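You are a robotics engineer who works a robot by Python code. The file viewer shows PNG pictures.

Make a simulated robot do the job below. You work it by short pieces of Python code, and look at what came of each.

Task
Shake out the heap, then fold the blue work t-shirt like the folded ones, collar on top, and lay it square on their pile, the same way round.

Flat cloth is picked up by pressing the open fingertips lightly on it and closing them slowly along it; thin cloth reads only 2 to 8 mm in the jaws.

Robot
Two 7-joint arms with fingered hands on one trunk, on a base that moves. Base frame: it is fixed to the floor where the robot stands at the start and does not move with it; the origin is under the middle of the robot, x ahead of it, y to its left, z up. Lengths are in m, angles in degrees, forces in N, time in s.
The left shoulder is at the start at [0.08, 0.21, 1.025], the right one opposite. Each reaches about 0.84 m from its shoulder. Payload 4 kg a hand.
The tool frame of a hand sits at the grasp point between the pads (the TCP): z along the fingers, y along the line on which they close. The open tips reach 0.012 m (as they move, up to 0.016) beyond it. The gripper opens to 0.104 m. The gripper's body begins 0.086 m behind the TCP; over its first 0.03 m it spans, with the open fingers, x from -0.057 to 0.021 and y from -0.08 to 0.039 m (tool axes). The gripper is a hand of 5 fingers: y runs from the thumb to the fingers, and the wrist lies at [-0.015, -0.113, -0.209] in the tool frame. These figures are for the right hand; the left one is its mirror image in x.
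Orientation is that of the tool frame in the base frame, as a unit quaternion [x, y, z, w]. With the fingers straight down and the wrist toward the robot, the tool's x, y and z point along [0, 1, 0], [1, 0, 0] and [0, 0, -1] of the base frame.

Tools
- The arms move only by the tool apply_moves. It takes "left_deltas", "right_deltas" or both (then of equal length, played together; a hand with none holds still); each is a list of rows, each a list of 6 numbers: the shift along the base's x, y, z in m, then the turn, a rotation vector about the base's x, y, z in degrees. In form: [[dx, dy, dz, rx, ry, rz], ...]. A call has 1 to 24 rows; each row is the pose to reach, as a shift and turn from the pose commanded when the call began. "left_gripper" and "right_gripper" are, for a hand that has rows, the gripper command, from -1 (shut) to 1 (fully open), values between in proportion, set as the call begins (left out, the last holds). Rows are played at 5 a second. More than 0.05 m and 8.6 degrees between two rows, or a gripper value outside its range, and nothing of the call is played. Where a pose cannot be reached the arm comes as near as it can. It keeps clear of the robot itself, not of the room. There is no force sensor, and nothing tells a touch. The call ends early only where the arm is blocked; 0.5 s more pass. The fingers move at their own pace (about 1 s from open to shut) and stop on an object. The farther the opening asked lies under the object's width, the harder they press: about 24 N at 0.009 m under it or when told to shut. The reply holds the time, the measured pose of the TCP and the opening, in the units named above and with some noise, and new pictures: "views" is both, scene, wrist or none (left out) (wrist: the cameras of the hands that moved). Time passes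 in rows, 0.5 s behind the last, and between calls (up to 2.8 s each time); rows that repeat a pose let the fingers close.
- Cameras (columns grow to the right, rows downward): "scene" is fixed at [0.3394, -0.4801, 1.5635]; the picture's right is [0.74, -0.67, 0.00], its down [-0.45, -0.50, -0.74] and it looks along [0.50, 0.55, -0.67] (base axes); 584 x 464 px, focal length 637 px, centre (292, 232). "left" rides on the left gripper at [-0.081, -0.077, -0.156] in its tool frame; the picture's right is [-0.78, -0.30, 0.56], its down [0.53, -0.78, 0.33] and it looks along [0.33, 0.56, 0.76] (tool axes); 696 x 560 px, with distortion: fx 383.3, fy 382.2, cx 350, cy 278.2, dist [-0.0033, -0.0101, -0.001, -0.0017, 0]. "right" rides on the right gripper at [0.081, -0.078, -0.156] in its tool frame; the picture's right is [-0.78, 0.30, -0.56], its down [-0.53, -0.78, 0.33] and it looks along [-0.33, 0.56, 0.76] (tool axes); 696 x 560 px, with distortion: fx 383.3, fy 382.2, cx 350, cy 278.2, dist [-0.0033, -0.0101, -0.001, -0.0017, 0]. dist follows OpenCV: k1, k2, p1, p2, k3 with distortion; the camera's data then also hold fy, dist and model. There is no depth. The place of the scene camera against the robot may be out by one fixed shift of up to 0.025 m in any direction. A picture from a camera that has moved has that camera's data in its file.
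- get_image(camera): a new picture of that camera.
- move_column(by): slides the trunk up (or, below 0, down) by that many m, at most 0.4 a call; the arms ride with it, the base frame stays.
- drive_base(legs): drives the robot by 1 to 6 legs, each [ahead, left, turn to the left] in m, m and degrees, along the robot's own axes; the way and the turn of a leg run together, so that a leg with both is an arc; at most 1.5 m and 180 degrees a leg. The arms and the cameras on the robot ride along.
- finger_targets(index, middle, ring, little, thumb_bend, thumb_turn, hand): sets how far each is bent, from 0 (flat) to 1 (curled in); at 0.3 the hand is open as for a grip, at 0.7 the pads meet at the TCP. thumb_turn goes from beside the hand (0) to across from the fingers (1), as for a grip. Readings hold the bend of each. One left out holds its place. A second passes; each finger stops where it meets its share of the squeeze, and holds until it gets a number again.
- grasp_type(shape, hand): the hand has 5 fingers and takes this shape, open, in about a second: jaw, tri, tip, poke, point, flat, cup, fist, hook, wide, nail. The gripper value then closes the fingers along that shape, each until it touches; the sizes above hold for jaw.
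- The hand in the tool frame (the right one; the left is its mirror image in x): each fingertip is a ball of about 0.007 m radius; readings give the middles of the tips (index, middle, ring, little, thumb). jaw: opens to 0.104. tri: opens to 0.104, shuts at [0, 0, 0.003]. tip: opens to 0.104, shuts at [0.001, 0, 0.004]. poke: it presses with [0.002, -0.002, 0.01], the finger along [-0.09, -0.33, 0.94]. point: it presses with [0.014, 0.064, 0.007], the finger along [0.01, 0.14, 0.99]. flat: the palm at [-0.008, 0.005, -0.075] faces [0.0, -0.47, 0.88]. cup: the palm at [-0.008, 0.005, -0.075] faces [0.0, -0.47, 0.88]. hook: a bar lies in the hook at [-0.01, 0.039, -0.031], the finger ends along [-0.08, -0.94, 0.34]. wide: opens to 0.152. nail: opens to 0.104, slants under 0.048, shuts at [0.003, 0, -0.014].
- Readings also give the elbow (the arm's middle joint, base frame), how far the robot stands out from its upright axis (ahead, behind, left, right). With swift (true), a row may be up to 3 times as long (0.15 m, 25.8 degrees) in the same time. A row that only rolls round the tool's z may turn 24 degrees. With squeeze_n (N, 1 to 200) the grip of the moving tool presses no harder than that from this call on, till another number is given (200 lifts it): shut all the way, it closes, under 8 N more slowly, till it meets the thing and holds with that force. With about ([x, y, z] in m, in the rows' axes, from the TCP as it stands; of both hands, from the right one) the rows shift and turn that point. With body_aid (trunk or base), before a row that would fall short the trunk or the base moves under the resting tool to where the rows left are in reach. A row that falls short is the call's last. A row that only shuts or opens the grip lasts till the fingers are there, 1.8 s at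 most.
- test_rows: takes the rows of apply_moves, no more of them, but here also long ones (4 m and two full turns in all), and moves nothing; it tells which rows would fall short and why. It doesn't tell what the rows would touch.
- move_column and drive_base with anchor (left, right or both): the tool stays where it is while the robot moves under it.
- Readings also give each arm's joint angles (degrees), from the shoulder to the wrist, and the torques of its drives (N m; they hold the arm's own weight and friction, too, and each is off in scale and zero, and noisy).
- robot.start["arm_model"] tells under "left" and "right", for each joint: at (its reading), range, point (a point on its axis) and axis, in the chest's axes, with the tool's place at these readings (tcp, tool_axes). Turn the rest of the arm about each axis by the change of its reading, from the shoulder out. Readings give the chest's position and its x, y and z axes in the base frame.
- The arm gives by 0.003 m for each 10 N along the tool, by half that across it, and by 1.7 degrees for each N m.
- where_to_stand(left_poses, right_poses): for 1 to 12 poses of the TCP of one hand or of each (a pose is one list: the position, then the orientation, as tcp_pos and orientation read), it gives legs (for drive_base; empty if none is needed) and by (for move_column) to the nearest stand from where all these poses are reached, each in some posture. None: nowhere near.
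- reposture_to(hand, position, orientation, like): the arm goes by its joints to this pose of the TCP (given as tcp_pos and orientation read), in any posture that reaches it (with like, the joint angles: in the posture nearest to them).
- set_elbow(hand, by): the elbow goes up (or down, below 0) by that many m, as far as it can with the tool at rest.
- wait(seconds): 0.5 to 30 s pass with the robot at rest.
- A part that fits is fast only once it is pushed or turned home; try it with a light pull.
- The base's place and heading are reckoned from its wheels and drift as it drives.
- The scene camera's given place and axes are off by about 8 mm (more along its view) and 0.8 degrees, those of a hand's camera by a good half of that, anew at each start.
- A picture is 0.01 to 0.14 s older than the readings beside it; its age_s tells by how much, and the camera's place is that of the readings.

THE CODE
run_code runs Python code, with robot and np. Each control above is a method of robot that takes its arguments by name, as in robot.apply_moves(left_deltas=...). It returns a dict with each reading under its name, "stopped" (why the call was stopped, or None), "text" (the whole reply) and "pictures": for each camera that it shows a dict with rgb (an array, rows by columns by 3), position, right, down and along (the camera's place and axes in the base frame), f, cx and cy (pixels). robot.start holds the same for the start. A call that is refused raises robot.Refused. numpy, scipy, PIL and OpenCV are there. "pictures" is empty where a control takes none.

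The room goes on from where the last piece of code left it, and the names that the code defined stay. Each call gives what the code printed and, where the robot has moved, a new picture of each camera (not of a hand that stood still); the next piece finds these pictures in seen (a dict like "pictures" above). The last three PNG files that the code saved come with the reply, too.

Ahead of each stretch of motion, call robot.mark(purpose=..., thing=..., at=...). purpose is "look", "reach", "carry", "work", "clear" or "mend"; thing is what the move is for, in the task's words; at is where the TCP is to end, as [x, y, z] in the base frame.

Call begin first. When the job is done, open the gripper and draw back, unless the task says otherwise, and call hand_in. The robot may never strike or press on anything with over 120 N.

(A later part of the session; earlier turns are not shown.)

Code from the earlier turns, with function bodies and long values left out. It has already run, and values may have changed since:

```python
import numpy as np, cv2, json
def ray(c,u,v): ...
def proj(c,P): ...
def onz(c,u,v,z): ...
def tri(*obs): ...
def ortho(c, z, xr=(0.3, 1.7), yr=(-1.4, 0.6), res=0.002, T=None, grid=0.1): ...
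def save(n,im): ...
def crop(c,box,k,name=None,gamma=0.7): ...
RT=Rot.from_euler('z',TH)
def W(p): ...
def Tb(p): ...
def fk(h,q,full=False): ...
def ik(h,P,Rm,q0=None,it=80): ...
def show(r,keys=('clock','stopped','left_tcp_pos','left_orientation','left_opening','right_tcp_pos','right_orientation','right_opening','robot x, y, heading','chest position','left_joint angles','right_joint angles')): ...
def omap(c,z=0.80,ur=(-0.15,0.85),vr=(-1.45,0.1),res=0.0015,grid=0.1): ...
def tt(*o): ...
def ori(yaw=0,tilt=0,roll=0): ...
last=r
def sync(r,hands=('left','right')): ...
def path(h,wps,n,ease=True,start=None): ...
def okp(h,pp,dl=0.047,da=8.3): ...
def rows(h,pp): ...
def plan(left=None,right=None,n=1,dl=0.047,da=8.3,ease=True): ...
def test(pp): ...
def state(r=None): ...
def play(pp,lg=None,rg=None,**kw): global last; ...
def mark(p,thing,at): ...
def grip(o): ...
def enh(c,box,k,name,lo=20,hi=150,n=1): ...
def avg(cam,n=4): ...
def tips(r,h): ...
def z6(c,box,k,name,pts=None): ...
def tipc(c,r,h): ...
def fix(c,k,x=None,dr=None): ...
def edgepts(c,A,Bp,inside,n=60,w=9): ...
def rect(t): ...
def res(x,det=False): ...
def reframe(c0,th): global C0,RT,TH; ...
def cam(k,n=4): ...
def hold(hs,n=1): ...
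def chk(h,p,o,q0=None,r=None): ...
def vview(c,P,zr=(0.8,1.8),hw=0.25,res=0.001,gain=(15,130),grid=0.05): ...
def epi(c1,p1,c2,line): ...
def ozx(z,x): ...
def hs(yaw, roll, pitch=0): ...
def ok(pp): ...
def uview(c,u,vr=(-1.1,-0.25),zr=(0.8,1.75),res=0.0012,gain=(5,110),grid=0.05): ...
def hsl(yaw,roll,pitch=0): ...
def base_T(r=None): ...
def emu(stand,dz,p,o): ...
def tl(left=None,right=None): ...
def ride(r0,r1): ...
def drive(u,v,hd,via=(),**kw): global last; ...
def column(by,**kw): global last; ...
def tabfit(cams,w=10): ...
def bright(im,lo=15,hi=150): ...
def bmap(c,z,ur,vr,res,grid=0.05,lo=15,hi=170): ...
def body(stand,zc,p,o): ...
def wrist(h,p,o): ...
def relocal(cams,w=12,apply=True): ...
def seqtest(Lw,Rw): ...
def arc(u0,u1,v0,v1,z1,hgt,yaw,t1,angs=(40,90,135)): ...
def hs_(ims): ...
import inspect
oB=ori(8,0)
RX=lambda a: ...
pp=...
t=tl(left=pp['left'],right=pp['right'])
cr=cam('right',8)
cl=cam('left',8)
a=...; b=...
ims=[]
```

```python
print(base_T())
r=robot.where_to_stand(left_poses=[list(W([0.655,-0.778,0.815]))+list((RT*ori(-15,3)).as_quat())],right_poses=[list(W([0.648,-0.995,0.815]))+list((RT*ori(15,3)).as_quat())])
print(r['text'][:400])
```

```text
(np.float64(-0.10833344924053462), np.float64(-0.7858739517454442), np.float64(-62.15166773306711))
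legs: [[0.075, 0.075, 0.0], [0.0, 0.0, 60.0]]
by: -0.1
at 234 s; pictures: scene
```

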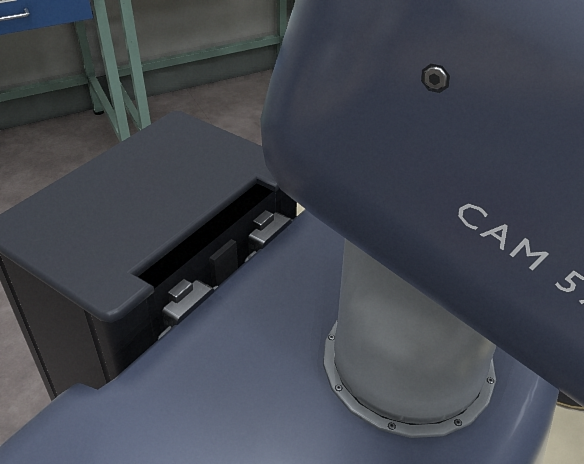

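```python
def chk_at(stand,dz,h,p,o,q0=None):
    p2,o2=emu(stand,dz,p,o);return chk(h,p2,o2,q0)[:3]
q0={'left':[-20,50,60,60,-40,-60,0],'right':[20,50,-60,60,40,-60,0]}
for st,dz in (((-0.07,-0.887,0),0),((-0.07,-0.887,0),-0.06),((-0.07,-0.887,0),-0.1)):
    print(st,dz)
    for tl_ in (0,8):
        print('  ',tl_,chk_at(st,dz,'left',[0.655,-0.778,0.815],ori(-15,tl_),q0['left']),chk_at(st,dz,'right',[0.648,-0.995,0.815],ori(15,tl_),q0['right']))
    print('   up',chk_at(st,dz,'left',[0.46,-0.77,1.01],ori(-15,35),q0['left']))
    for ub in (-0.35,-0.42):
        for tl_ in (45,60,75):
            print('   end',ub,tl_,chk_at((ub,-0.887,0),dz,'left',[0.0,-0.77,0.825],ori(-15,tl_),q0['left']))
print(robot.start['arm_model']['left']['range'])
```

```text
(-0.07, -0.887, 0) 0
   0 (array([-17.,  62.,  49.,  29., -27., -48., -26.]), np.float64(0.0), np.float64(0.0)) (array([  7.,  61., -51.,  32.,  41., -46.,   3.]), np.float64(0.0), np.float64(0.0))
   8 (array([-22.,  55.,  49.,  40., -16., -44., -33.]), np.float64(0.0), np.float64(0.0)) (array([ 12.,  55., -52.,  42.,  35., -40.,   8.]), np.float64(0.0), np.float64(0.0))
   up (array([-52.,  17.,  52., 120.,  10., -62., -21.]), np.float64(0.0), np.float64(0.0))
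   end -0.35 45 (array([  3., -45.,  -5., 109., -39.,  21.,  32.]), np.float64(0.0), np.float64(0.0))
   end -0.35 60 (array([  9., -41.,  -5.,  96., -29.,  46.,  20.]), np.float64(0.0), np.float64(0.0))
   end -0.35 75 (array([  8., -33.,  -5.,  80., -20.,  67.,  12.]), np.float64(0.0), np.float64(0.0))
   end -0.42 45 (array([-11., -30.,   1., 105., -31.,   9.,  31.]), np.float64(0.0), np.float64(0.0))
   end -0.42 60 (array([ -0., -29.,  -4.,  92., -20.,  35.,  16.]), np.float64(0.0), np.float64(0.0))
   end -0.42 75 (array([ -2., -22.,  -3.,  76., -12.,  59.,   9.]), np.float64(0.0), np.float64(0.0))
(-0.07, -0.887, 0) -0.06
   0 (array([-20.,  65.,  49.,  38., -28., -57., -26.]), np.float64(0.0), np.float64(0.0)) (array([ 10.,  64., -51.,  40.,  41., -55.,   7.]), np.float64(0.0), np.float64(0.0))
   8 (array([-24.,  59.,  50.,  48., -19., -53., -32.]), np.float64(0.0), np.float64(0.0)) (array([ 14.,  58., -52.,  50.,  35., -49.,  10.]), np.float64(0.0), np.float64(0.0))
   up (array([-48.,  32.,  50., 123.,   3., -76., -28.]), np.float64(0.0), np.float64(0.0))
   end -0.35 45 (array([ -4., -49.,  -4., 122., -44.,  11.,  39.]), np.float64(0.0), np.float64(0.0))
   end -0.35 60 (array([  8., -47.,  -5., 109., -32.,  38.,  25.]), np.float64(0.0), np.float64(0.0))
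   end -0.35 75 (array([ 10., -40.,  -6.,  95., -23.,  59.,  16.]), np.float64(0.0), np.float64(0.0))
   end -0.42 45 (array([-24., -32.,   8., 117., -33.,  -4.,  37.]), np.float64(0.0), np.float64(0.0))
   end -0.42 60 (array([ -1., -32.,  -4., 106., -27.,  26.,  24.]), np.float64(0.0), np.float64(0.0))
   end -0.42 75 (array([  2., -28.,  -5.,  91., -17.,  50.,  14.]), np.float64(0.0), np.float64(0.0))
(-0.07, -0.887, 0) -0.1
   0 (array([-22.,  68.,  49.,  41., -30., -63., -26.]), np.float64(0.0), np.float64(0.0)) (array([ 11.,  67., -52.,  43.,  42., -60.,   8.]), np.float64(0.0), np.float64(0.0))
   8 (array([-25.,  62.,  50.,  51., -21., -59., -31.]), np.float64(0.0), np.float64(0.0)) (array([ 15.,  61., -52.,  53.,  36., -54.,  11.]), np.float64(0.0), np.float64(0.0))
   up (array([-48.,  45.,  50., 123.,  -4., -84., -33.]), np.float64(0.0), np.float64(0.0))
   end -0.35 45 (array([-11., -50.,  -3., 130., -47.,   2.,  44.]), np.float64(0.0), np.float64(0.0))
   end -0.35 60 (array([  6., -50.,  -6., 118., -35.,  33.,  28.]), np.float64(0.0), np.float64(0.0))
   end -0.35 75 (array([ 10., -44.,  -6., 104., -26.,  54.,  19.]), np.float64(0.0), np.float64(0.0))
   end -0.42 45 (array([-34., -33.,  14., 125., -28., -13.,  36.]), np.float64(0.0), np.float64(0.0))
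   end -0.42 60 (array([ -3., -34.,  -3., 114., -30.,  19.,  28.]), np.float64(0.0), np.float64(0.0))
   end -0.42 75 (array([  4., -30.,  -6., 100., -20.,  44.,  17.]), np.float64(0.0), np.float64(0.0))
[[-107.0, 107.0], [-66.0, 124.0], [-147.0, 147.0], [2.0, 147.0], [-164.0, 164.0], [-115.0, 115.0], [-172.0, 172.0]]
at 234 s; pictures: none, as the robot has not moved
```

```python
mark('reach','shoulders of the blue work t-shirt',[0.655,-0.778,0.815])
drive(-0.07,-0.887,0);state()
cr0=cam('right',6);cl0=cam('left',6)
relocal([cl0,cr0])
sync(last);state()
pp=plan(left=[([0.60,-0.77,0.93],ori(-15,5))],right=[([0.60,-1.0,0.93],ori(15,5))])
print(len(pp['left']),tl(left=pp['left'],right=pp['right']))
enh(cr0,(0,0,696,560),1.3,'r.png',hi=220);enh(cl0,(0,0,696,560),1.3,'l.png',hi=220)
```

```text
base [-0.07  -0.886  1.148] None
left tcp [ 0.2452 -0.3985  1.0201] cmd [ 0.2452 -0.3985  1.0201] open 0.0364 q [8.5, 99.6, 90.0, 112.1, -64.4, -100.8, -110.8]
right tcp [ 0.2442 -0.7786  1.0008] cmd [ 0.2442 -0.7786  1.0008] open 0.037 q [-12.9, 43.6, -45.1, 117.0, 28.0, -106.7, 13.8]
chest [-0.0684 -0.8859  1.2018] clock 237.2 stopped None
table shift du,dv (at u .3, v -.9), deg: [-0.0007  0.0087] 0.54 n 49 rms 0.001
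left tcp [ 0.2506 -0.4068  1.0201] cmd [ 0.2506 -0.4068  1.0201] open 0.0364 q [8.5, 99.6, 90.0, 112.1, -64.4, -100.8, -110.8]
right tcp [ 0.246  -0.7869  1.0008] cmd [ 0.246  -0.7869  1.0008] open 0.037 q [-12.9, 43.6, -45.1, 117.0, 28.0, -106.7, 13.8]
chest [-0.0676 -0.8912  1.2018] clock 237.2 stopped None
14 every row is in reach
at 237 s; pictures: scene, right, left, r.png, l.png
```

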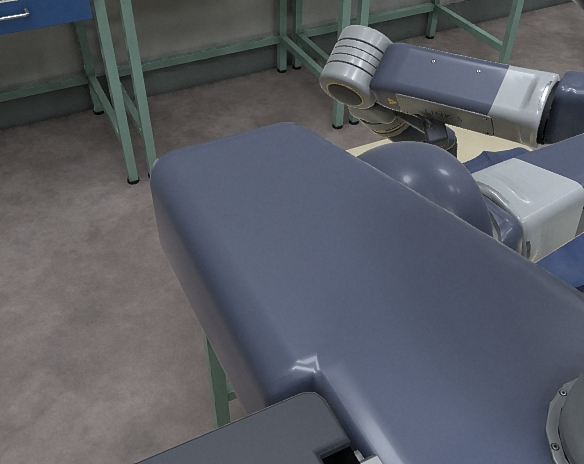

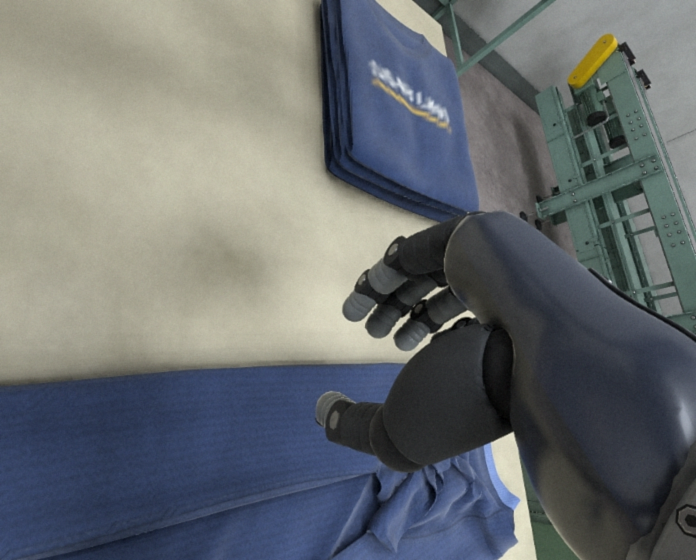

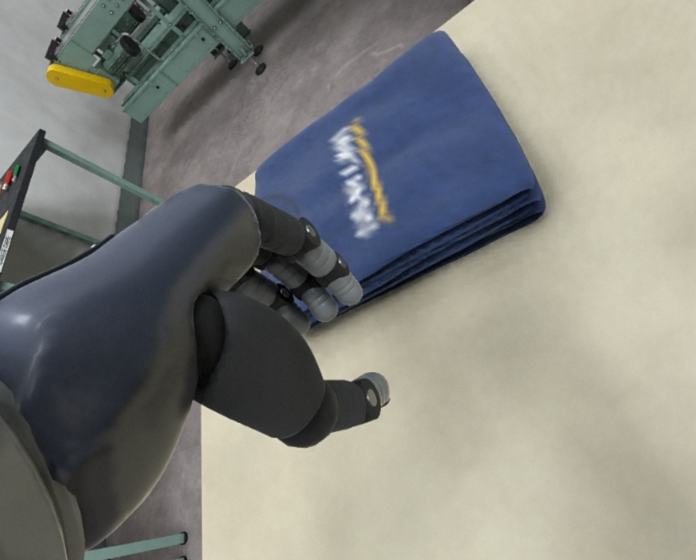

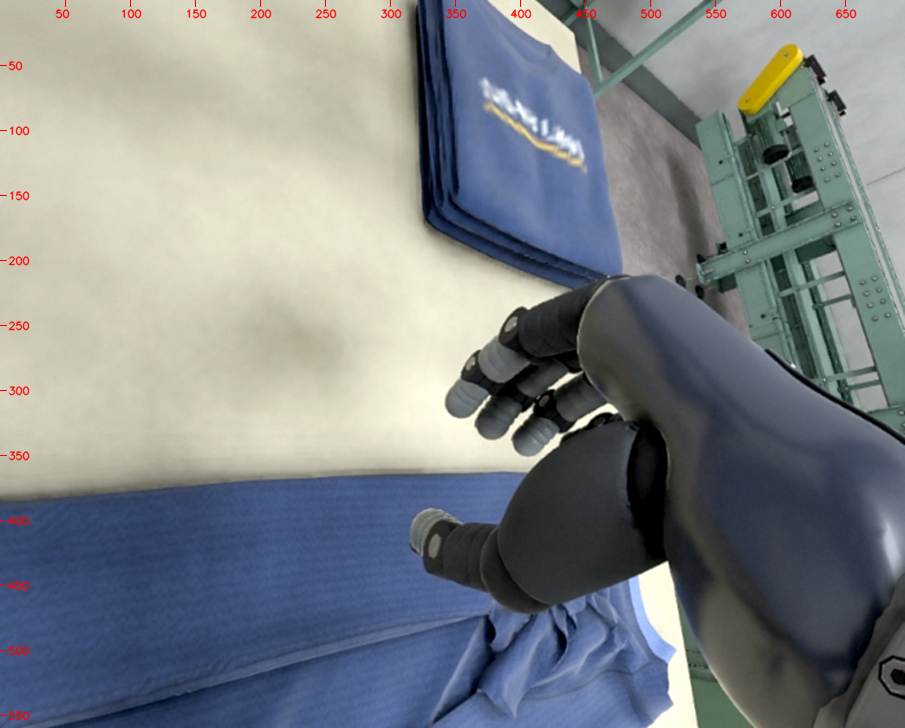

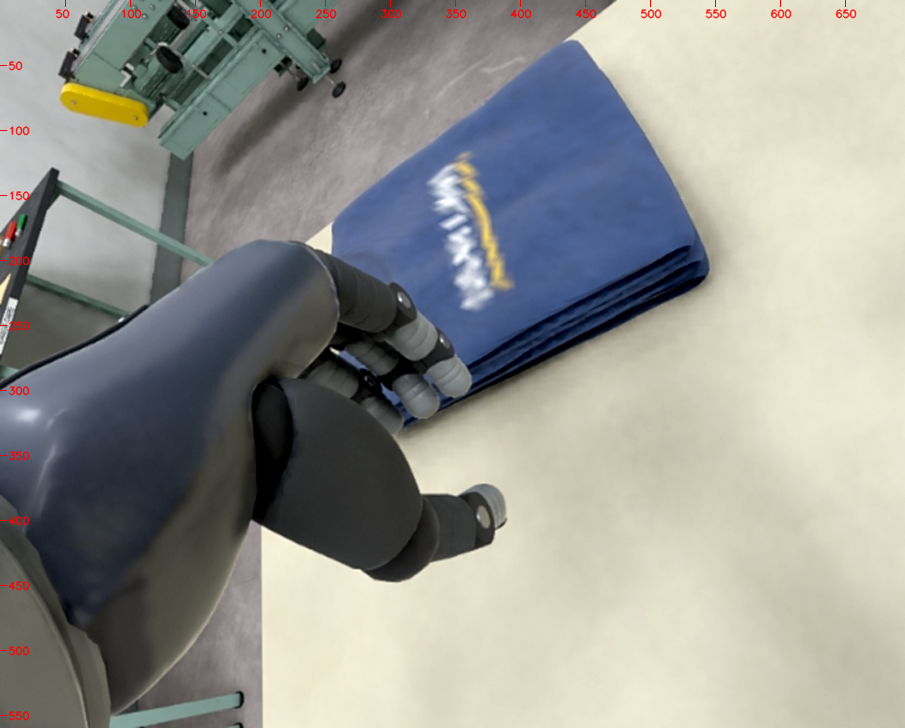

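```python
pp=plan(left=[([0.62,-0.772,0.90],ori(-15,3))],right=[([0.615,-0.998,0.90],ori(15,3))])
t=tl(left=pp['left'],right=pp['right']);print(len(pp['left']),t)
if 'every row' in t:
    play(pp,lg=grip(0.034),rg=grip(0.034));state()
    cr=cam('right',8);cl=cam('left',8)
    relocal([cl0,cr0,cl,cr],apply=False)
    enh(cr,(0,0,696,560),1.6,'r.png',hi=220);enh(cl,(0,0,696,560),1.6,'l.png',hi=220)
    save('m.png',np.vstack([bmap(c,0.808,(0.55,0.76),(-1.1,-0.68),0.0004,0.02,lo=20,hi=200) for c in (cl,cr)]))
```

```text
14 every row is in reach
left tcp [ 0.6205 -0.7721  0.899 ] cmd [ 0.62  -0.772  0.9  ] open 0.0347 q [-34.3, 84.2, 103.2, 58.1, -58.4, -48.2, -56.6]
right tcp [ 0.6148 -0.9997  0.8996] cmd [ 0.615 -0.998  0.9  ] open 0.0362 q [8.4, 50.7, -28.9, 61.0, 20.6, -66.3, 3.3]
chest [-0.0661 -0.8929  1.2048] clock 241.1 stopped None
table shift du,dv (at u .3, v -.9), deg: [0.0008 0.0009] 0.4 n 136 rms 0.0008
at 241 s; pictures: scene, right, left, r.png, l.png, m.png
```

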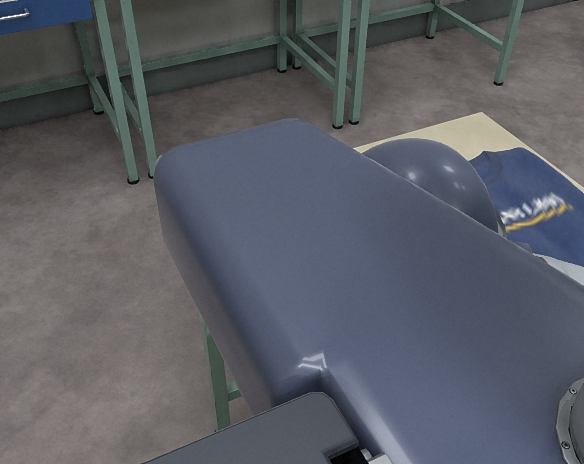

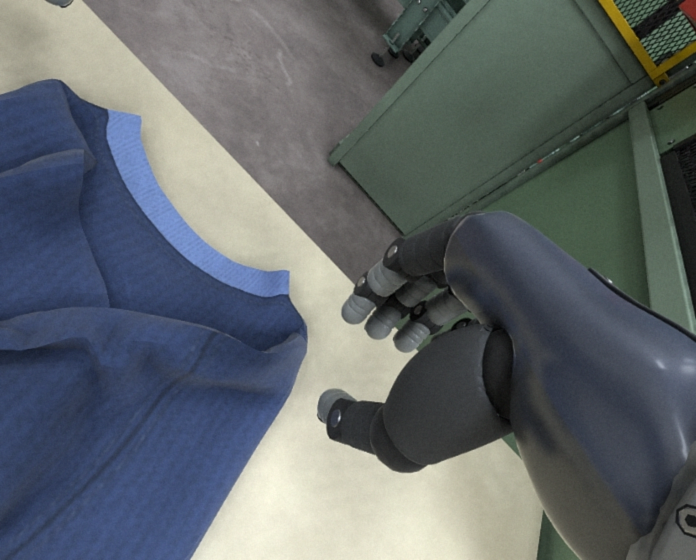

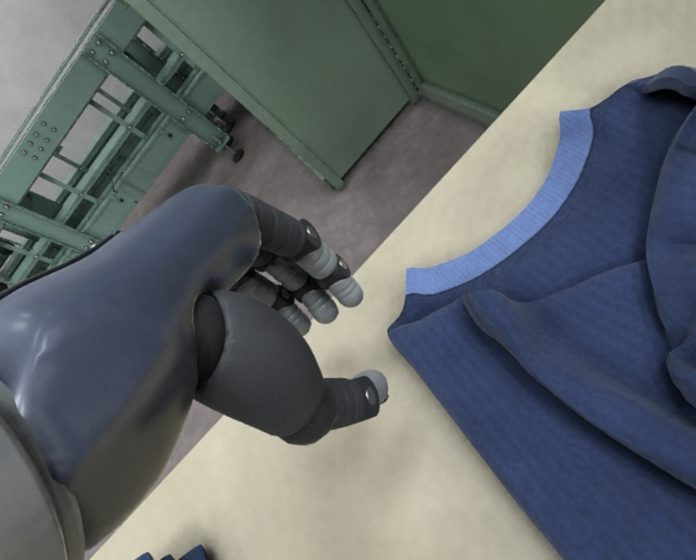

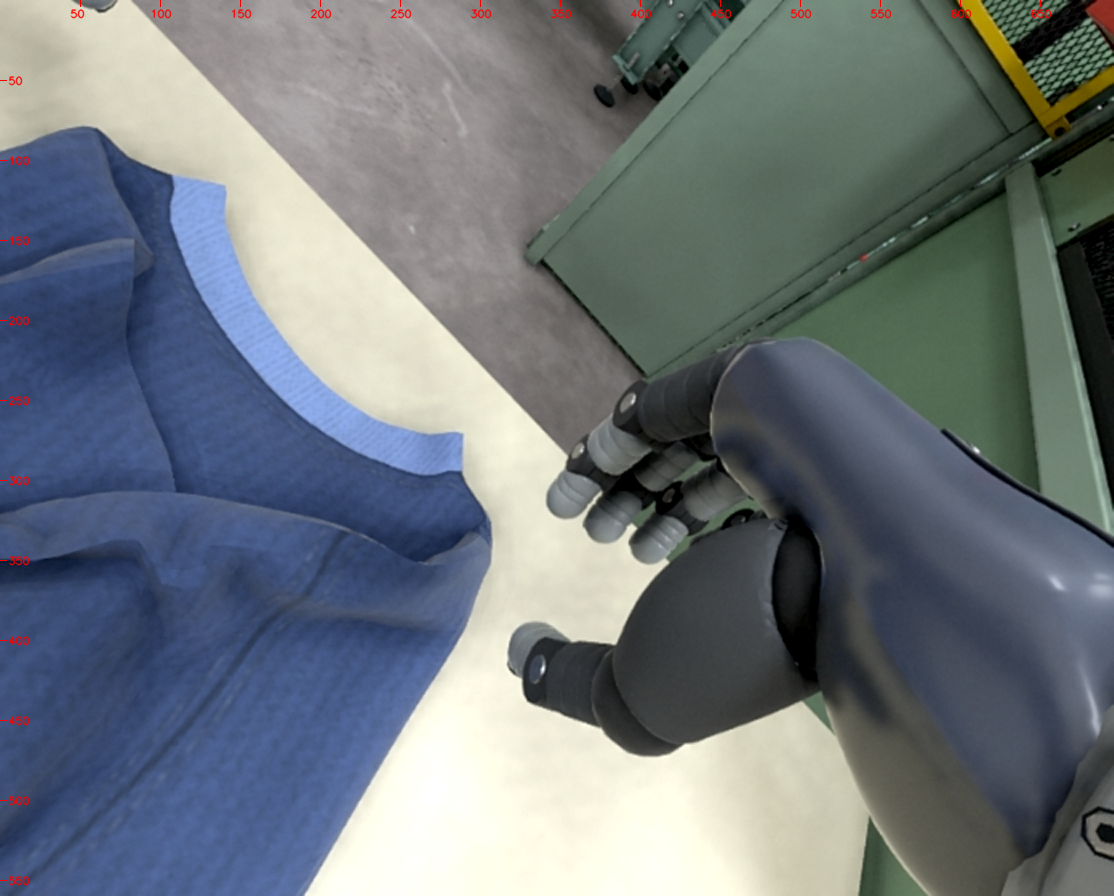

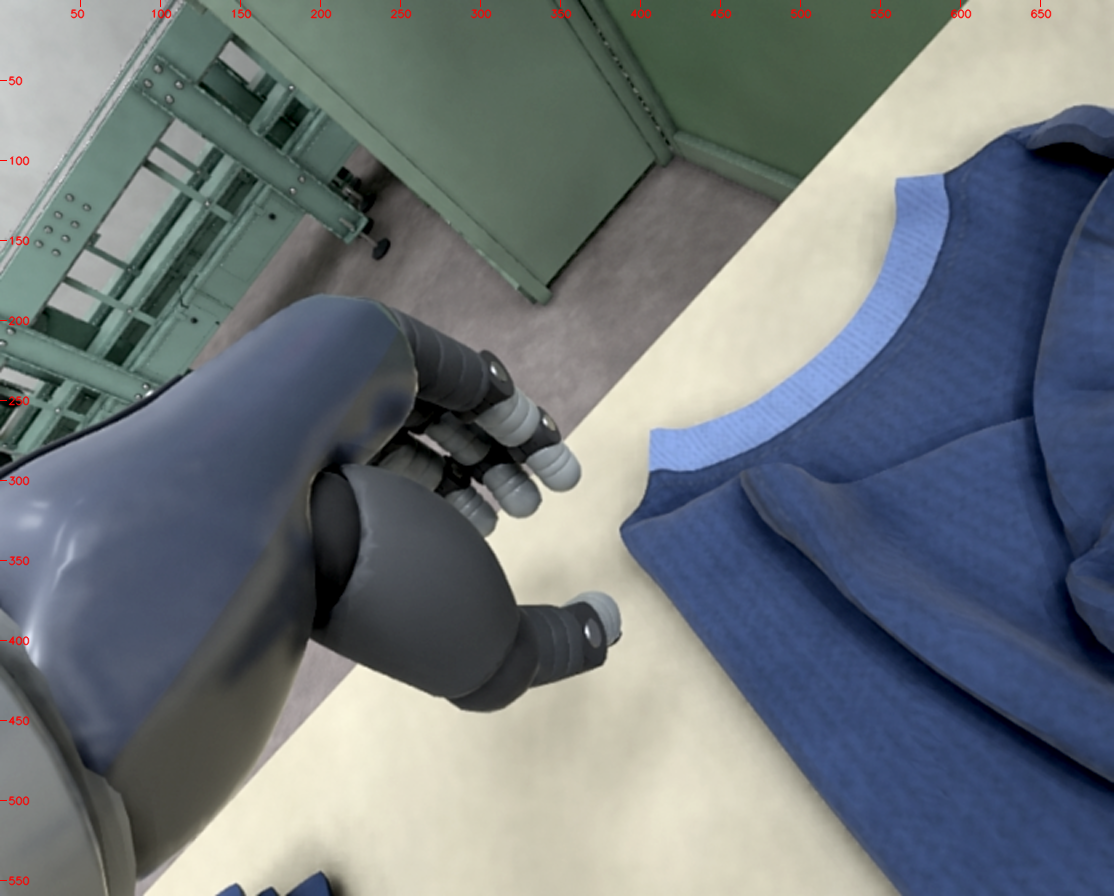

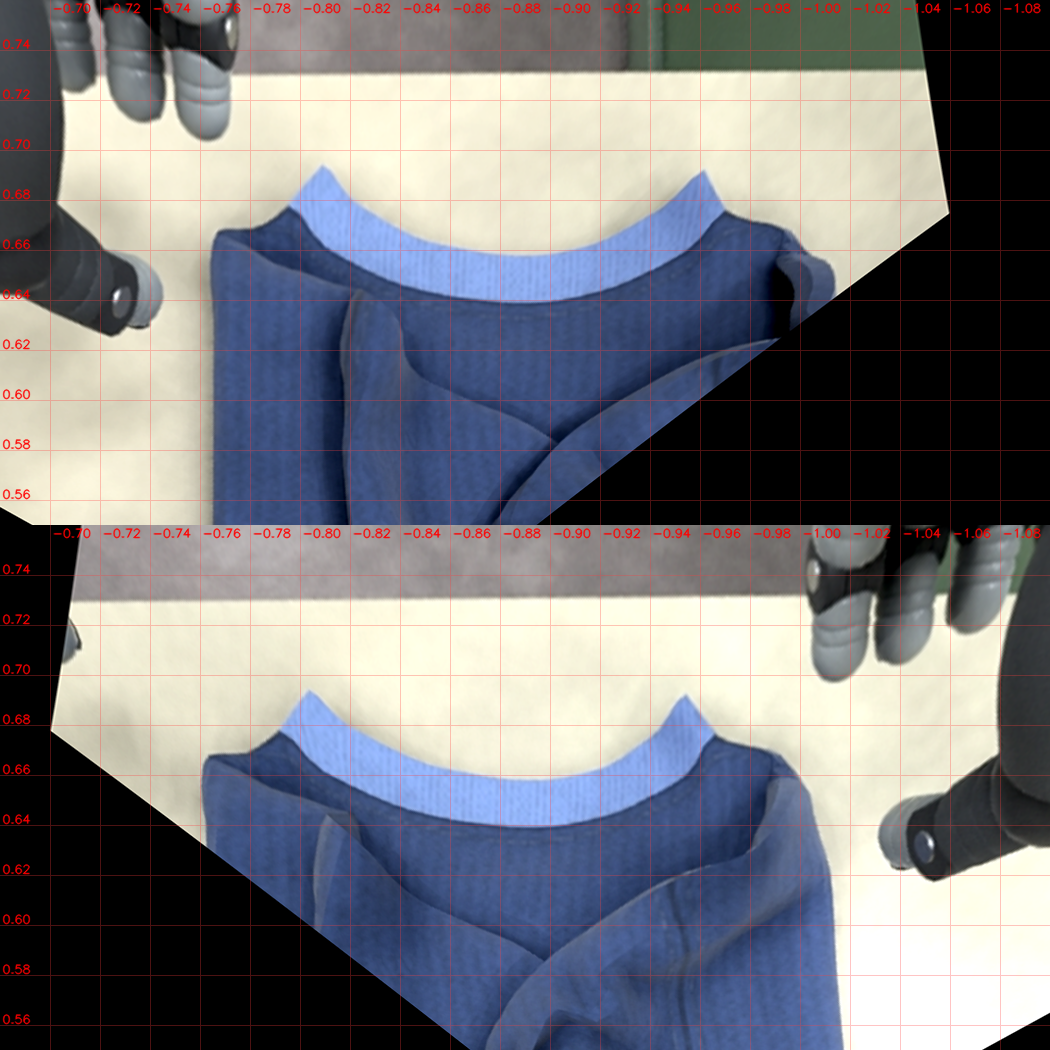

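```python
a=z6(cl,(370,250,510,370),4,None);b=z6(cr,(30,60,170,180),4,None)
c=z6(cl,(550,50,690,170),4,None);d=z6(cr,(200,250,340,400),4,None)
save('a.png',np.vstack([hs_([a,b]),hs_([c,d])]))
for n_,a,b in [('ltip',(406,268),(141,116)),('rtip',(559,111),(289,271)),('lbase',(405,294),(108,109)),('rbase',(590,109),(289,294)),('lcorner',(387,331),(58,79)),('rcorner',(632,80),(305,326)),('cross',(646,260),(109,307))]:
    print(n_,tt((cl,*a),(cr,*b)))
```

```text
ltip (array([ 0.6868, -0.8097,  0.818 ]), [0.0, 0.0])
rtip (array([ 0.6827, -0.9537,  0.8209]), [0.0002, 0.0002])
lbase (array([ 0.6739, -0.7958,  0.8145]), [0.0001, 0.0001])
rbase (array([ 0.6714, -0.9656,  0.815 ]), [0.0008, 0.0008])
lcorner (array([ 0.6618, -0.7688,  0.8162]), [0.0001, 0.0001])
rcorner (array([ 0.661 , -0.9891,  0.8178]), [0.0001, 0.0001])
cross (array([ 0.5806, -0.8994,  0.8193]), [0.0014, 0.0014])
at 241 s; pictures: a.png
```

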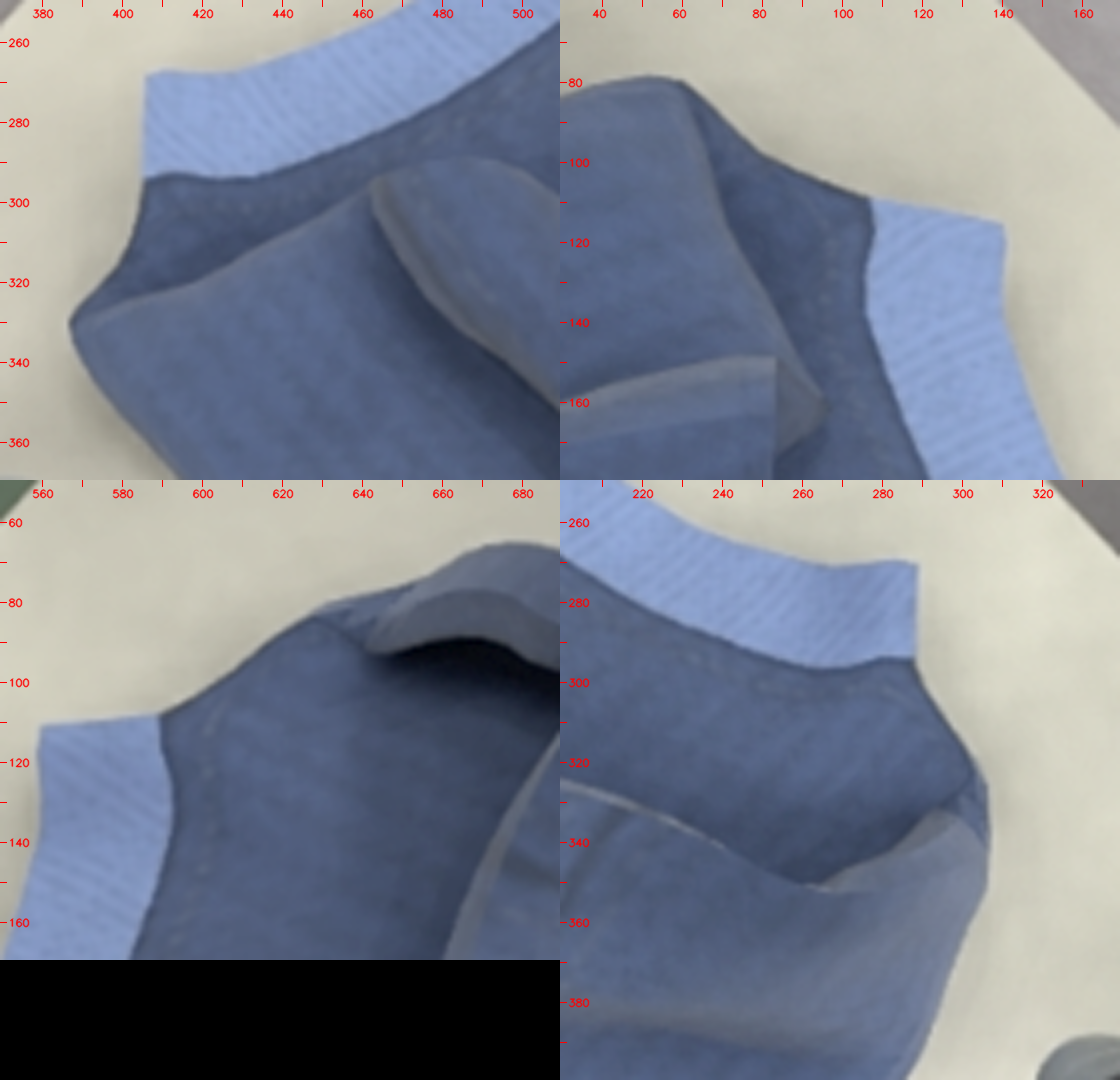

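```python
oL=ori(-15,0);oR=ori(15,0)
pL=np.array([0.642,-0.781,0.8108]);pR=np.array([0.641,-0.989,0.8112])
pp=plan(left=[(pL+[0,0,0.03],oL,0.6),(pL,oL,1)],right=[(pR+[0,0,0.03],oR,0.6),(pR,oR,1)],n=7)
t=tl(left=pp['left'],right=pp['right']);print(len(pp['left']),t)
if 'every row' in t:
    mark('reach','shoulders of the blue work t-shirt',pL)
    play(pp,lg=grip(0.030),rg=grip(0.030));state()
    print(np.array([Tb(x) for x in tips(last,'left')]).round(4));print(np.array([Tb(x) for x in tips(last,'right')]).round(4))
    cr=cam('right',4);cl=cam('left',4)
    save('a.png',hs_([z6(cl,(270,230,470,450),2.8,None),z6(cr,(230,250,430,470),2.8,None)]))
```

```text
7 every row is in reach
left tcp [ 0.6425 -0.7817  0.8145] cmd [ 0.642  -0.781   0.8108] open 0.0307 q [-24.8, 74.4, 102.1, 35.5, -64.5, -39.5, -43.3]
right tcp [ 0.6411 -0.9903  0.8149] cmd [ 0.641  -0.989   0.8112] open 0.0295 q [2.3, 54.2, -27.9, 37.8, 22.7, -51.1, -0.5]
chest [-0.0684 -0.8928  1.2026] clock 243.0 stopped None
[[ 0.6628 -0.7926  0.8102]
 [ 0.6666 -0.7759  0.8103]
 [ 0.6703 -0.7612  0.8141]
 [ 0.6778 -0.7478  0.8269]
 [ 0.6207 -0.7757  0.8121]]
[[ 0.661  -0.9784  0.8117]
 [ 0.6652 -0.9954  0.8109]
 [ 0.6695 -1.0117  0.8151]
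 [ 0.6762 -1.0246  0.8271]
 [ 0.6186 -0.9958  0.8111]]
at 243 s; pictures: scene, right, left, a.png
```

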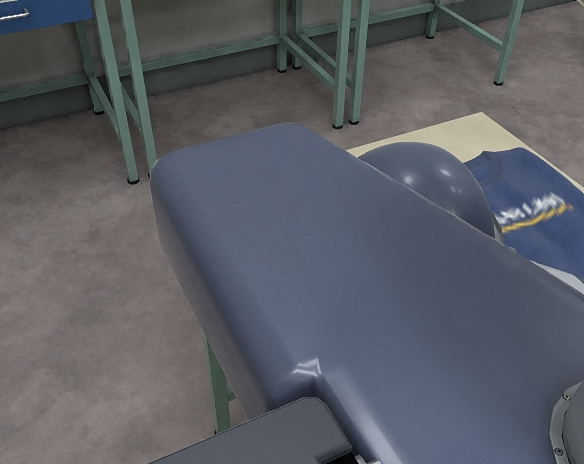

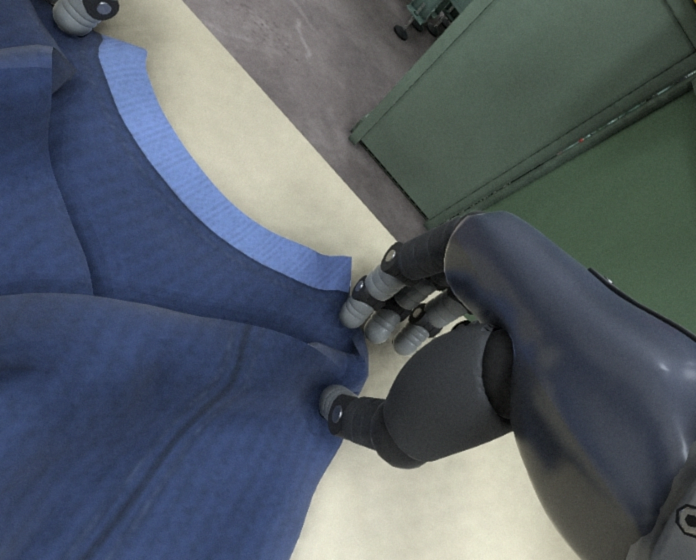

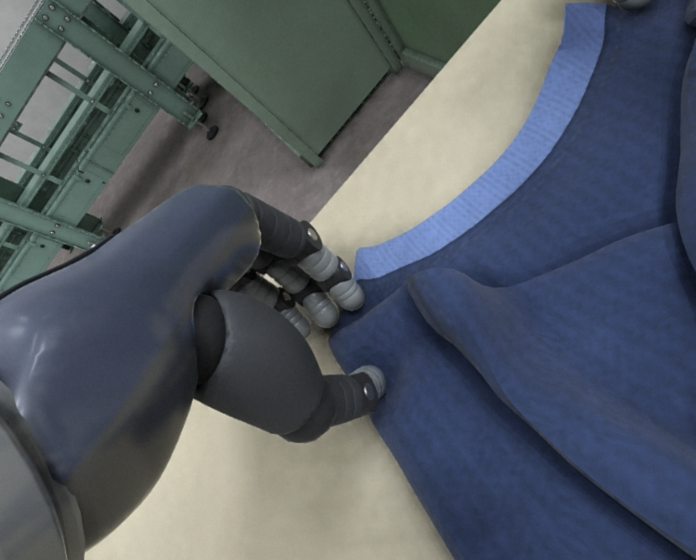

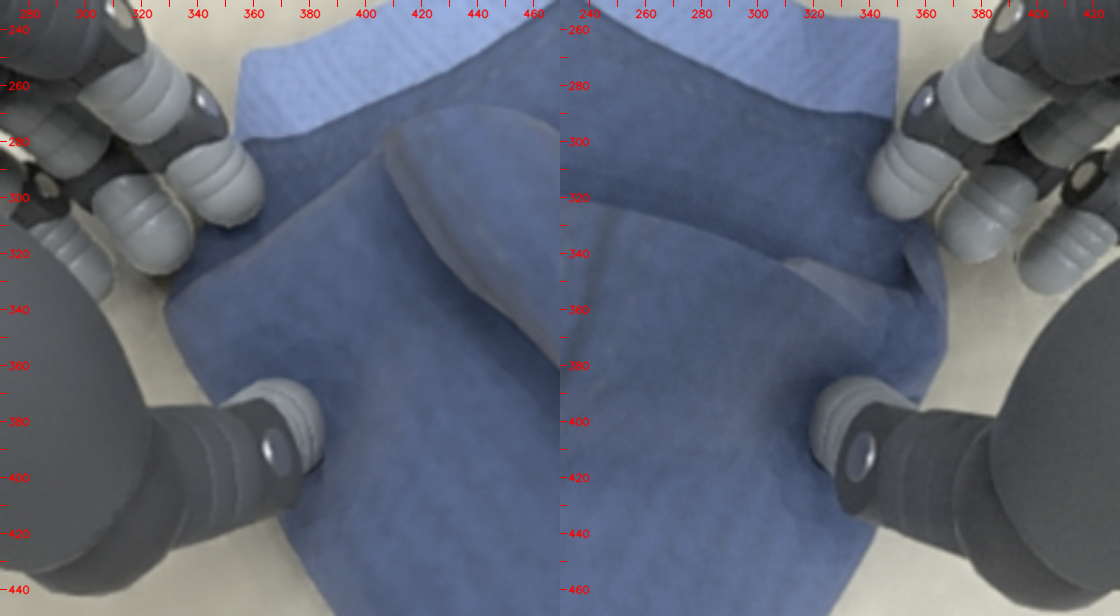

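```python
play(hold(['left','right'],8),lg=-1,rg=-1)
print(last['left_fingertips'],last['right_fingertips']);state()
mark('work','top half of the blue work t-shirt',[0.44,-0.775,1.01])
pp=plan(left=[([0.628,-0.778,0.848],ori(-15,4))],right=[([0.627,-0.992,0.848],ori(15,4))],n=4);play(pp)
print(last['left_fingertips'],last['right_fingertips']);state()
cr=cam('right',4);cl=cam('left',4)
save('a.png',hs_([z6(cl,(270,230,470,450),2.8,None),z6(cr,(230,250,430,470),2.8,None)]))
```

```text
[[-0.0056, 0.0021, 0.0041], [0.0109, -0.0015, 0.0026], [0.0269, 0.0, -0.0001], [0.0435, 0.0012, -0.0127], [0.0012, -0.0103, 0.0009]] [[0.0049, 0.0029, 0.0035], [-0.0095, 0.0018, 0.004], [-0.0288, -0.0011, 0.0001], [-0.043, 0.0014, -0.0126], [0.0004, -0.009, 0.003]]
left tcp [ 0.6425 -0.7818  0.8135] cmd [ 0.642  -0.781   0.8108] open 0.0 q [-24.8, 74.3, 102.2, 35.6, -64.3, -39.5, -43.5]
right tcp [ 0.6415 -0.99    0.8146] cmd [ 0.641  -0.989   0.8112] open 0.0 q [2.3, 54.2, -27.8, 37.7, 22.6, -51.0, -0.5]
chest [-0.0681 -0.8931  1.2023] clock 245.7 stopped None
[[-0.0063, 0.0008, 0.0046], [0.008, -0.0009, 0.0028], [0.0269, 0.0, -0.0001], [0.0435, 0.0012, -0.0127], [-0.0006, -0.0098, 0.0012]] [[0.0064, 0.0025, 0.0043], [-0.0132, 0.0004, 0.0039], [-0.0288, -0.0011, 0.0001], [-0.043, 0.0014, -0.0126], [-0.0005, -0.0067, 0.0017]]
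left tcp [ 0.6283 -0.778   0.8476] cmd [ 0.628 -0.778  0.848] open 0.0 q [-31.8, 79.3, 106.7, 51.8, -55.0, -41.7, -58.6]
right tcp [ 0.6267 -0.9921  0.8481] cmd [ 0.627 -0.992  0.848] open 0.0 q [6.0, 48.8, -28.3, 53.3, 19.3, -56.6, 2.7]
chest [-0.066  -0.893   1.2023] clock 247.7 stopped None
at 248 s; pictures: scene, right, left, a.png
```

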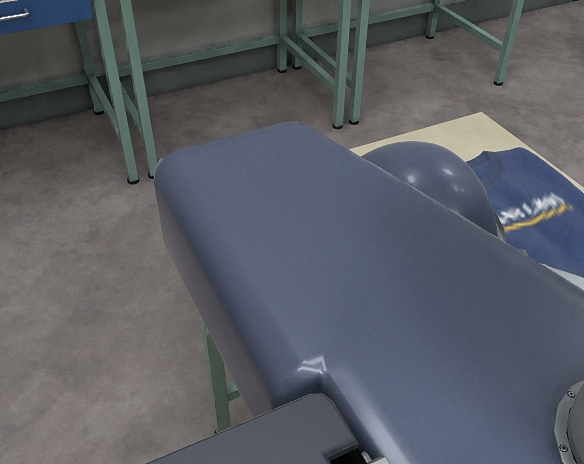

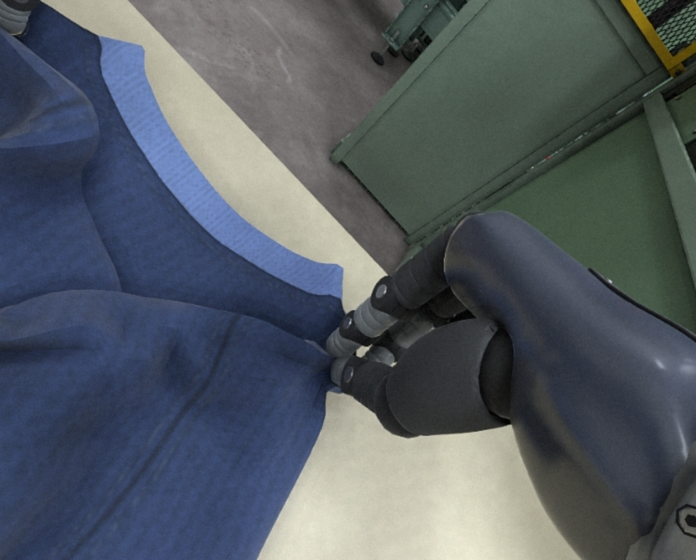

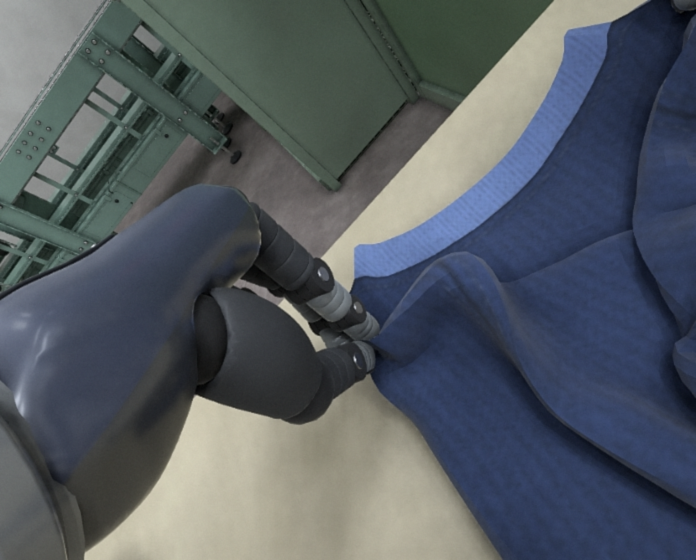

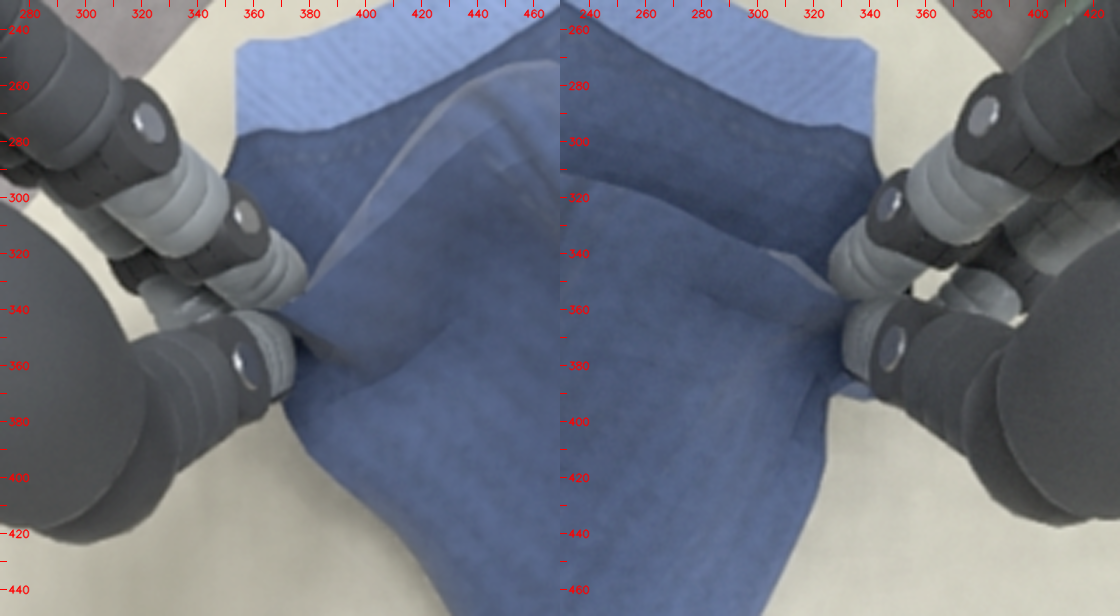

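```python
pp=plan(left=[([0.54,-0.776,0.925],ori(-15,16),0.5),([0.445,-0.776,1.005],ori(-15,30),1)],right=[([0.54,-0.994,0.925],ori(15,16),0.5),([0.445,-0.994,1.005],ori(15,30),1)],n=10)
t=tl(left=pp['left'],right=pp['right']);print(len(pp['left']),t)
if 'every row' in t:
    play(pp);state();print(last['left_fingertips'],last['right_fingertips'])
    cr=cam('right',6);cl=cam('left',6)
    enh(cr,(0,0,696,560),1.5,'r.png',hi=200);enh(cl,(0,0,696,560),1.5,'l.png',hi=200)
```

```text
10 every row is in reach
left tcp [ 0.445  -0.7765  1.005 ] cmd [ 0.445 -0.776  1.005] open 0.0 q [-67.4, 87.6, 107.0, 122.4, -8.7, -68.8, -95.8]
right tcp [ 0.4448 -0.9948  1.005 ] cmd [ 0.445 -0.994  1.005] open 0.0 q [19.9, 14.2, -32.4, 122.8, 5.8, -67.3, 3.6]
chest [-0.0674 -0.8932  1.2011] clock 250.5 stopped None
[[-0.0063, 0.0008, 0.0046], [0.008, -0.0009, 0.0028], [0.0269, 0.0, -0.0001], [0.0435, 0.0012, -0.0127], [-0.0006, -0.0098, 0.0012]] [[0.0064, 0.0025, 0.0043], [-0.0132, 0.0004, 0.0039], [-0.0288, -0.0011, 0.0001], [-0.043, 0.0014, -0.0126], [-0.0002, -0.0073, 0.0019]]
at 251 s; pictures: scene, right, left, r.png, l.png
```

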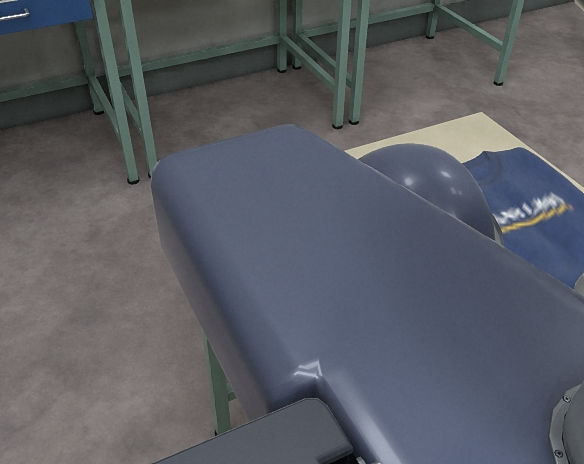

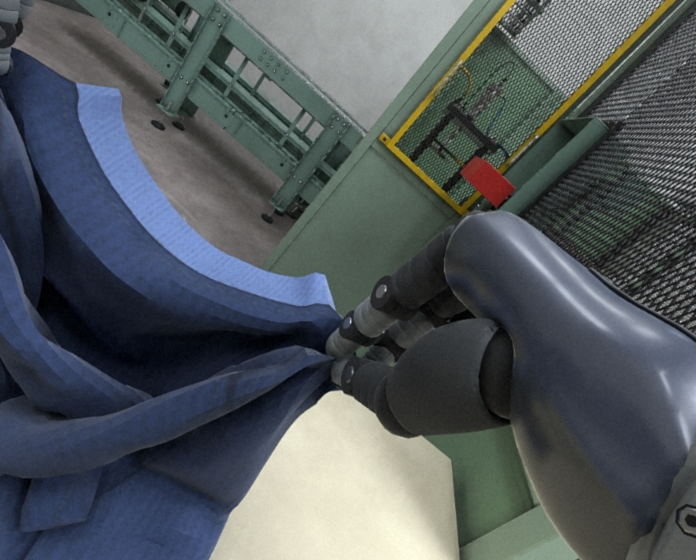

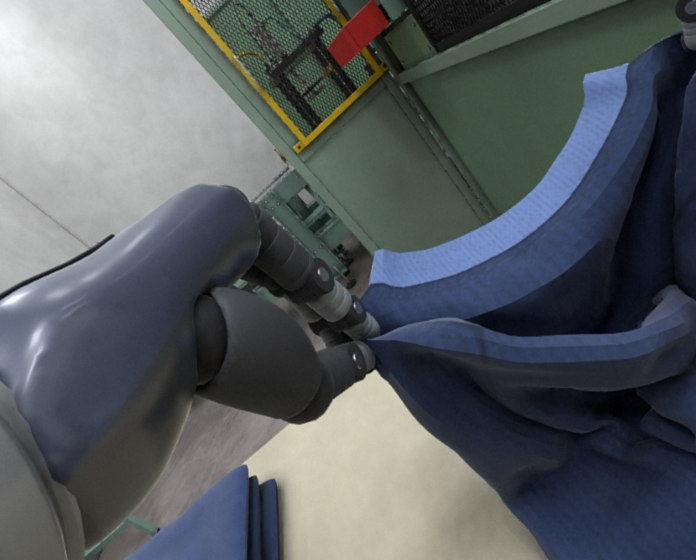

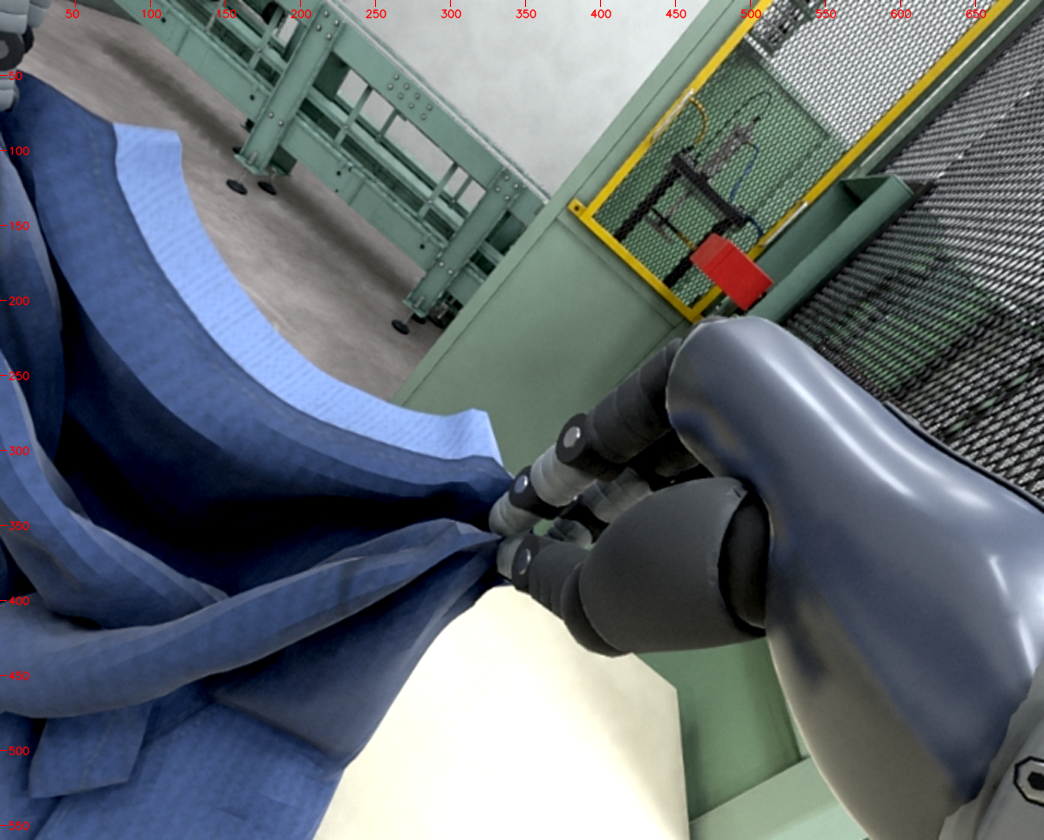

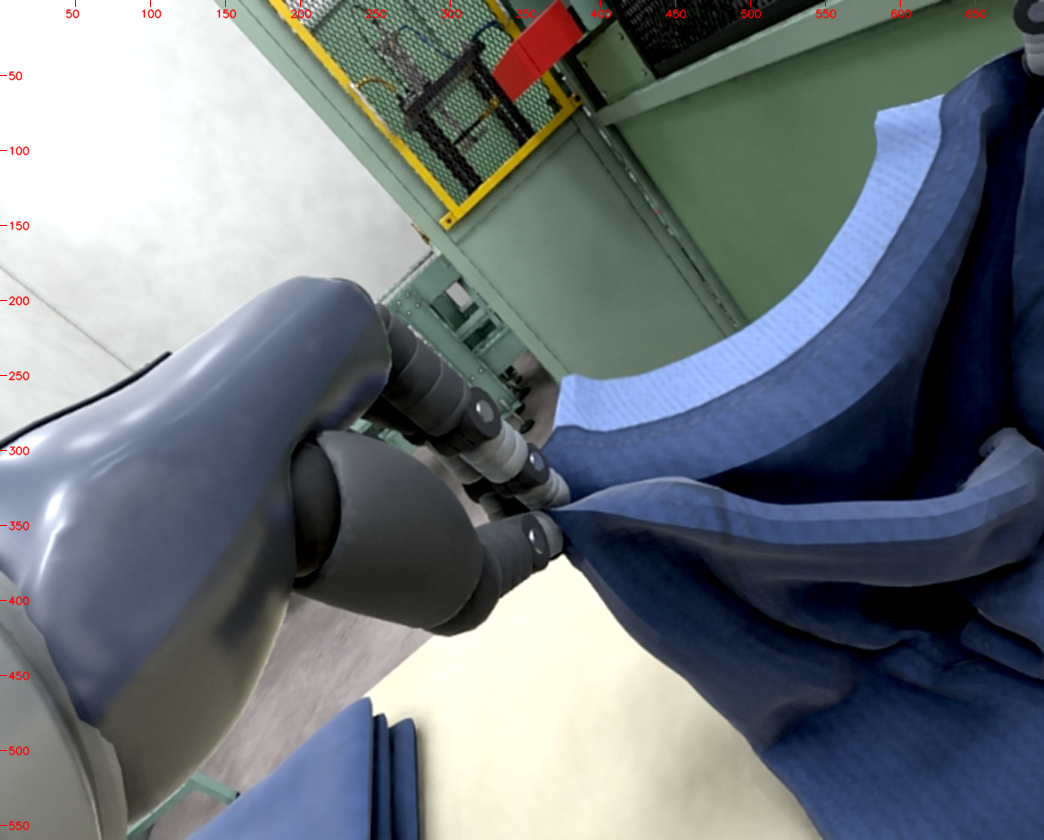

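```python
for n_,a,b in [('ltip',(374,250),(120,87)),('rtip',(584,74),(324,274)),('lbase',(369,284),(77,83)),('rbase',(628,64),(334,307))]:
    print(n_,tt((cl,*a),(cr,*b)))
print(epi(cl,(505,215),cr,[(140,170),(170,205),(210,245),(250,267)]))
print(np.array([Tb(x) for x in tips(last,'left')]).round(4));print(np.array([Tb(x) for x in tips(last,'right')]).round(4))
```

```text
ltip (array([ 0.4887, -0.8132,  1.0138]), [0.0002, 0.0002])
rtip (array([ 0.4887, -0.9599,  1.009 ]), [0.0005, 0.0005])
lbase (array([ 0.4802, -0.7985,  1.0035]), [0.0004, 0.0004])
rbase (array([ 0.4797, -0.9761,  1.0011]), [0.0, 0.0])
((array([ 0.4935, -0.8857,  0.9728]), [0.0, 0.0]), array([196., 231.]))
[[ 0.4462 -0.7833  1.0014]
 [ 0.4477 -0.7689  1.0021]
 [ 0.4521 -0.7505  1.0051]
 [ 0.4514 -0.7331  1.0167]
 [ 0.4372 -0.7749  0.9991]]
[[ 0.4473 -0.9875  1.0025]
 [ 0.4504 -1.0069  1.0019]
 [ 0.4513 -1.0228  1.0044]
 [ 0.4509 -1.0376  1.0167]
 [ 0.4397 -0.9963  0.9997]]
at 251 s; pictures: none, as the robot has not moved
```

```python
def emutest(stand,dz,left=None,right=None):
    a={}
    for h,w in (('left',left),('right',right)):
        if w: a[h]=[emu(stand,dz,p,o) for p,o in w]
    return tl(**a)
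for ub in (-0.25,-0.32,-0.40):
    st=(ub,-0.905,0)
    Lw=[([0.07,-0.785,0.82],ori(-15,35)),([0.03,-0.785,0.82],ori(-15,35)),([-0.03,-0.785,0.825],ori(-15,55)),([-0.06,-0.80,0.81],ori(-15,70))]
    Rw=[([0.09,-1.028,0.82],ori(15,35)),([0.03,-1.028,0.82],ori(15,35)),([-0.03,-1.028,0.825],ori(15,55)),([-0.06,-1.01,0.81],ori(15,70))]
    print(ub,emutest(st,0,Lw,Rw))
```

```text
-0.25 every row is in reach
-0.32 every row is in reach
-0.4 every row is in reach
at 251 s; pictures: scene
```

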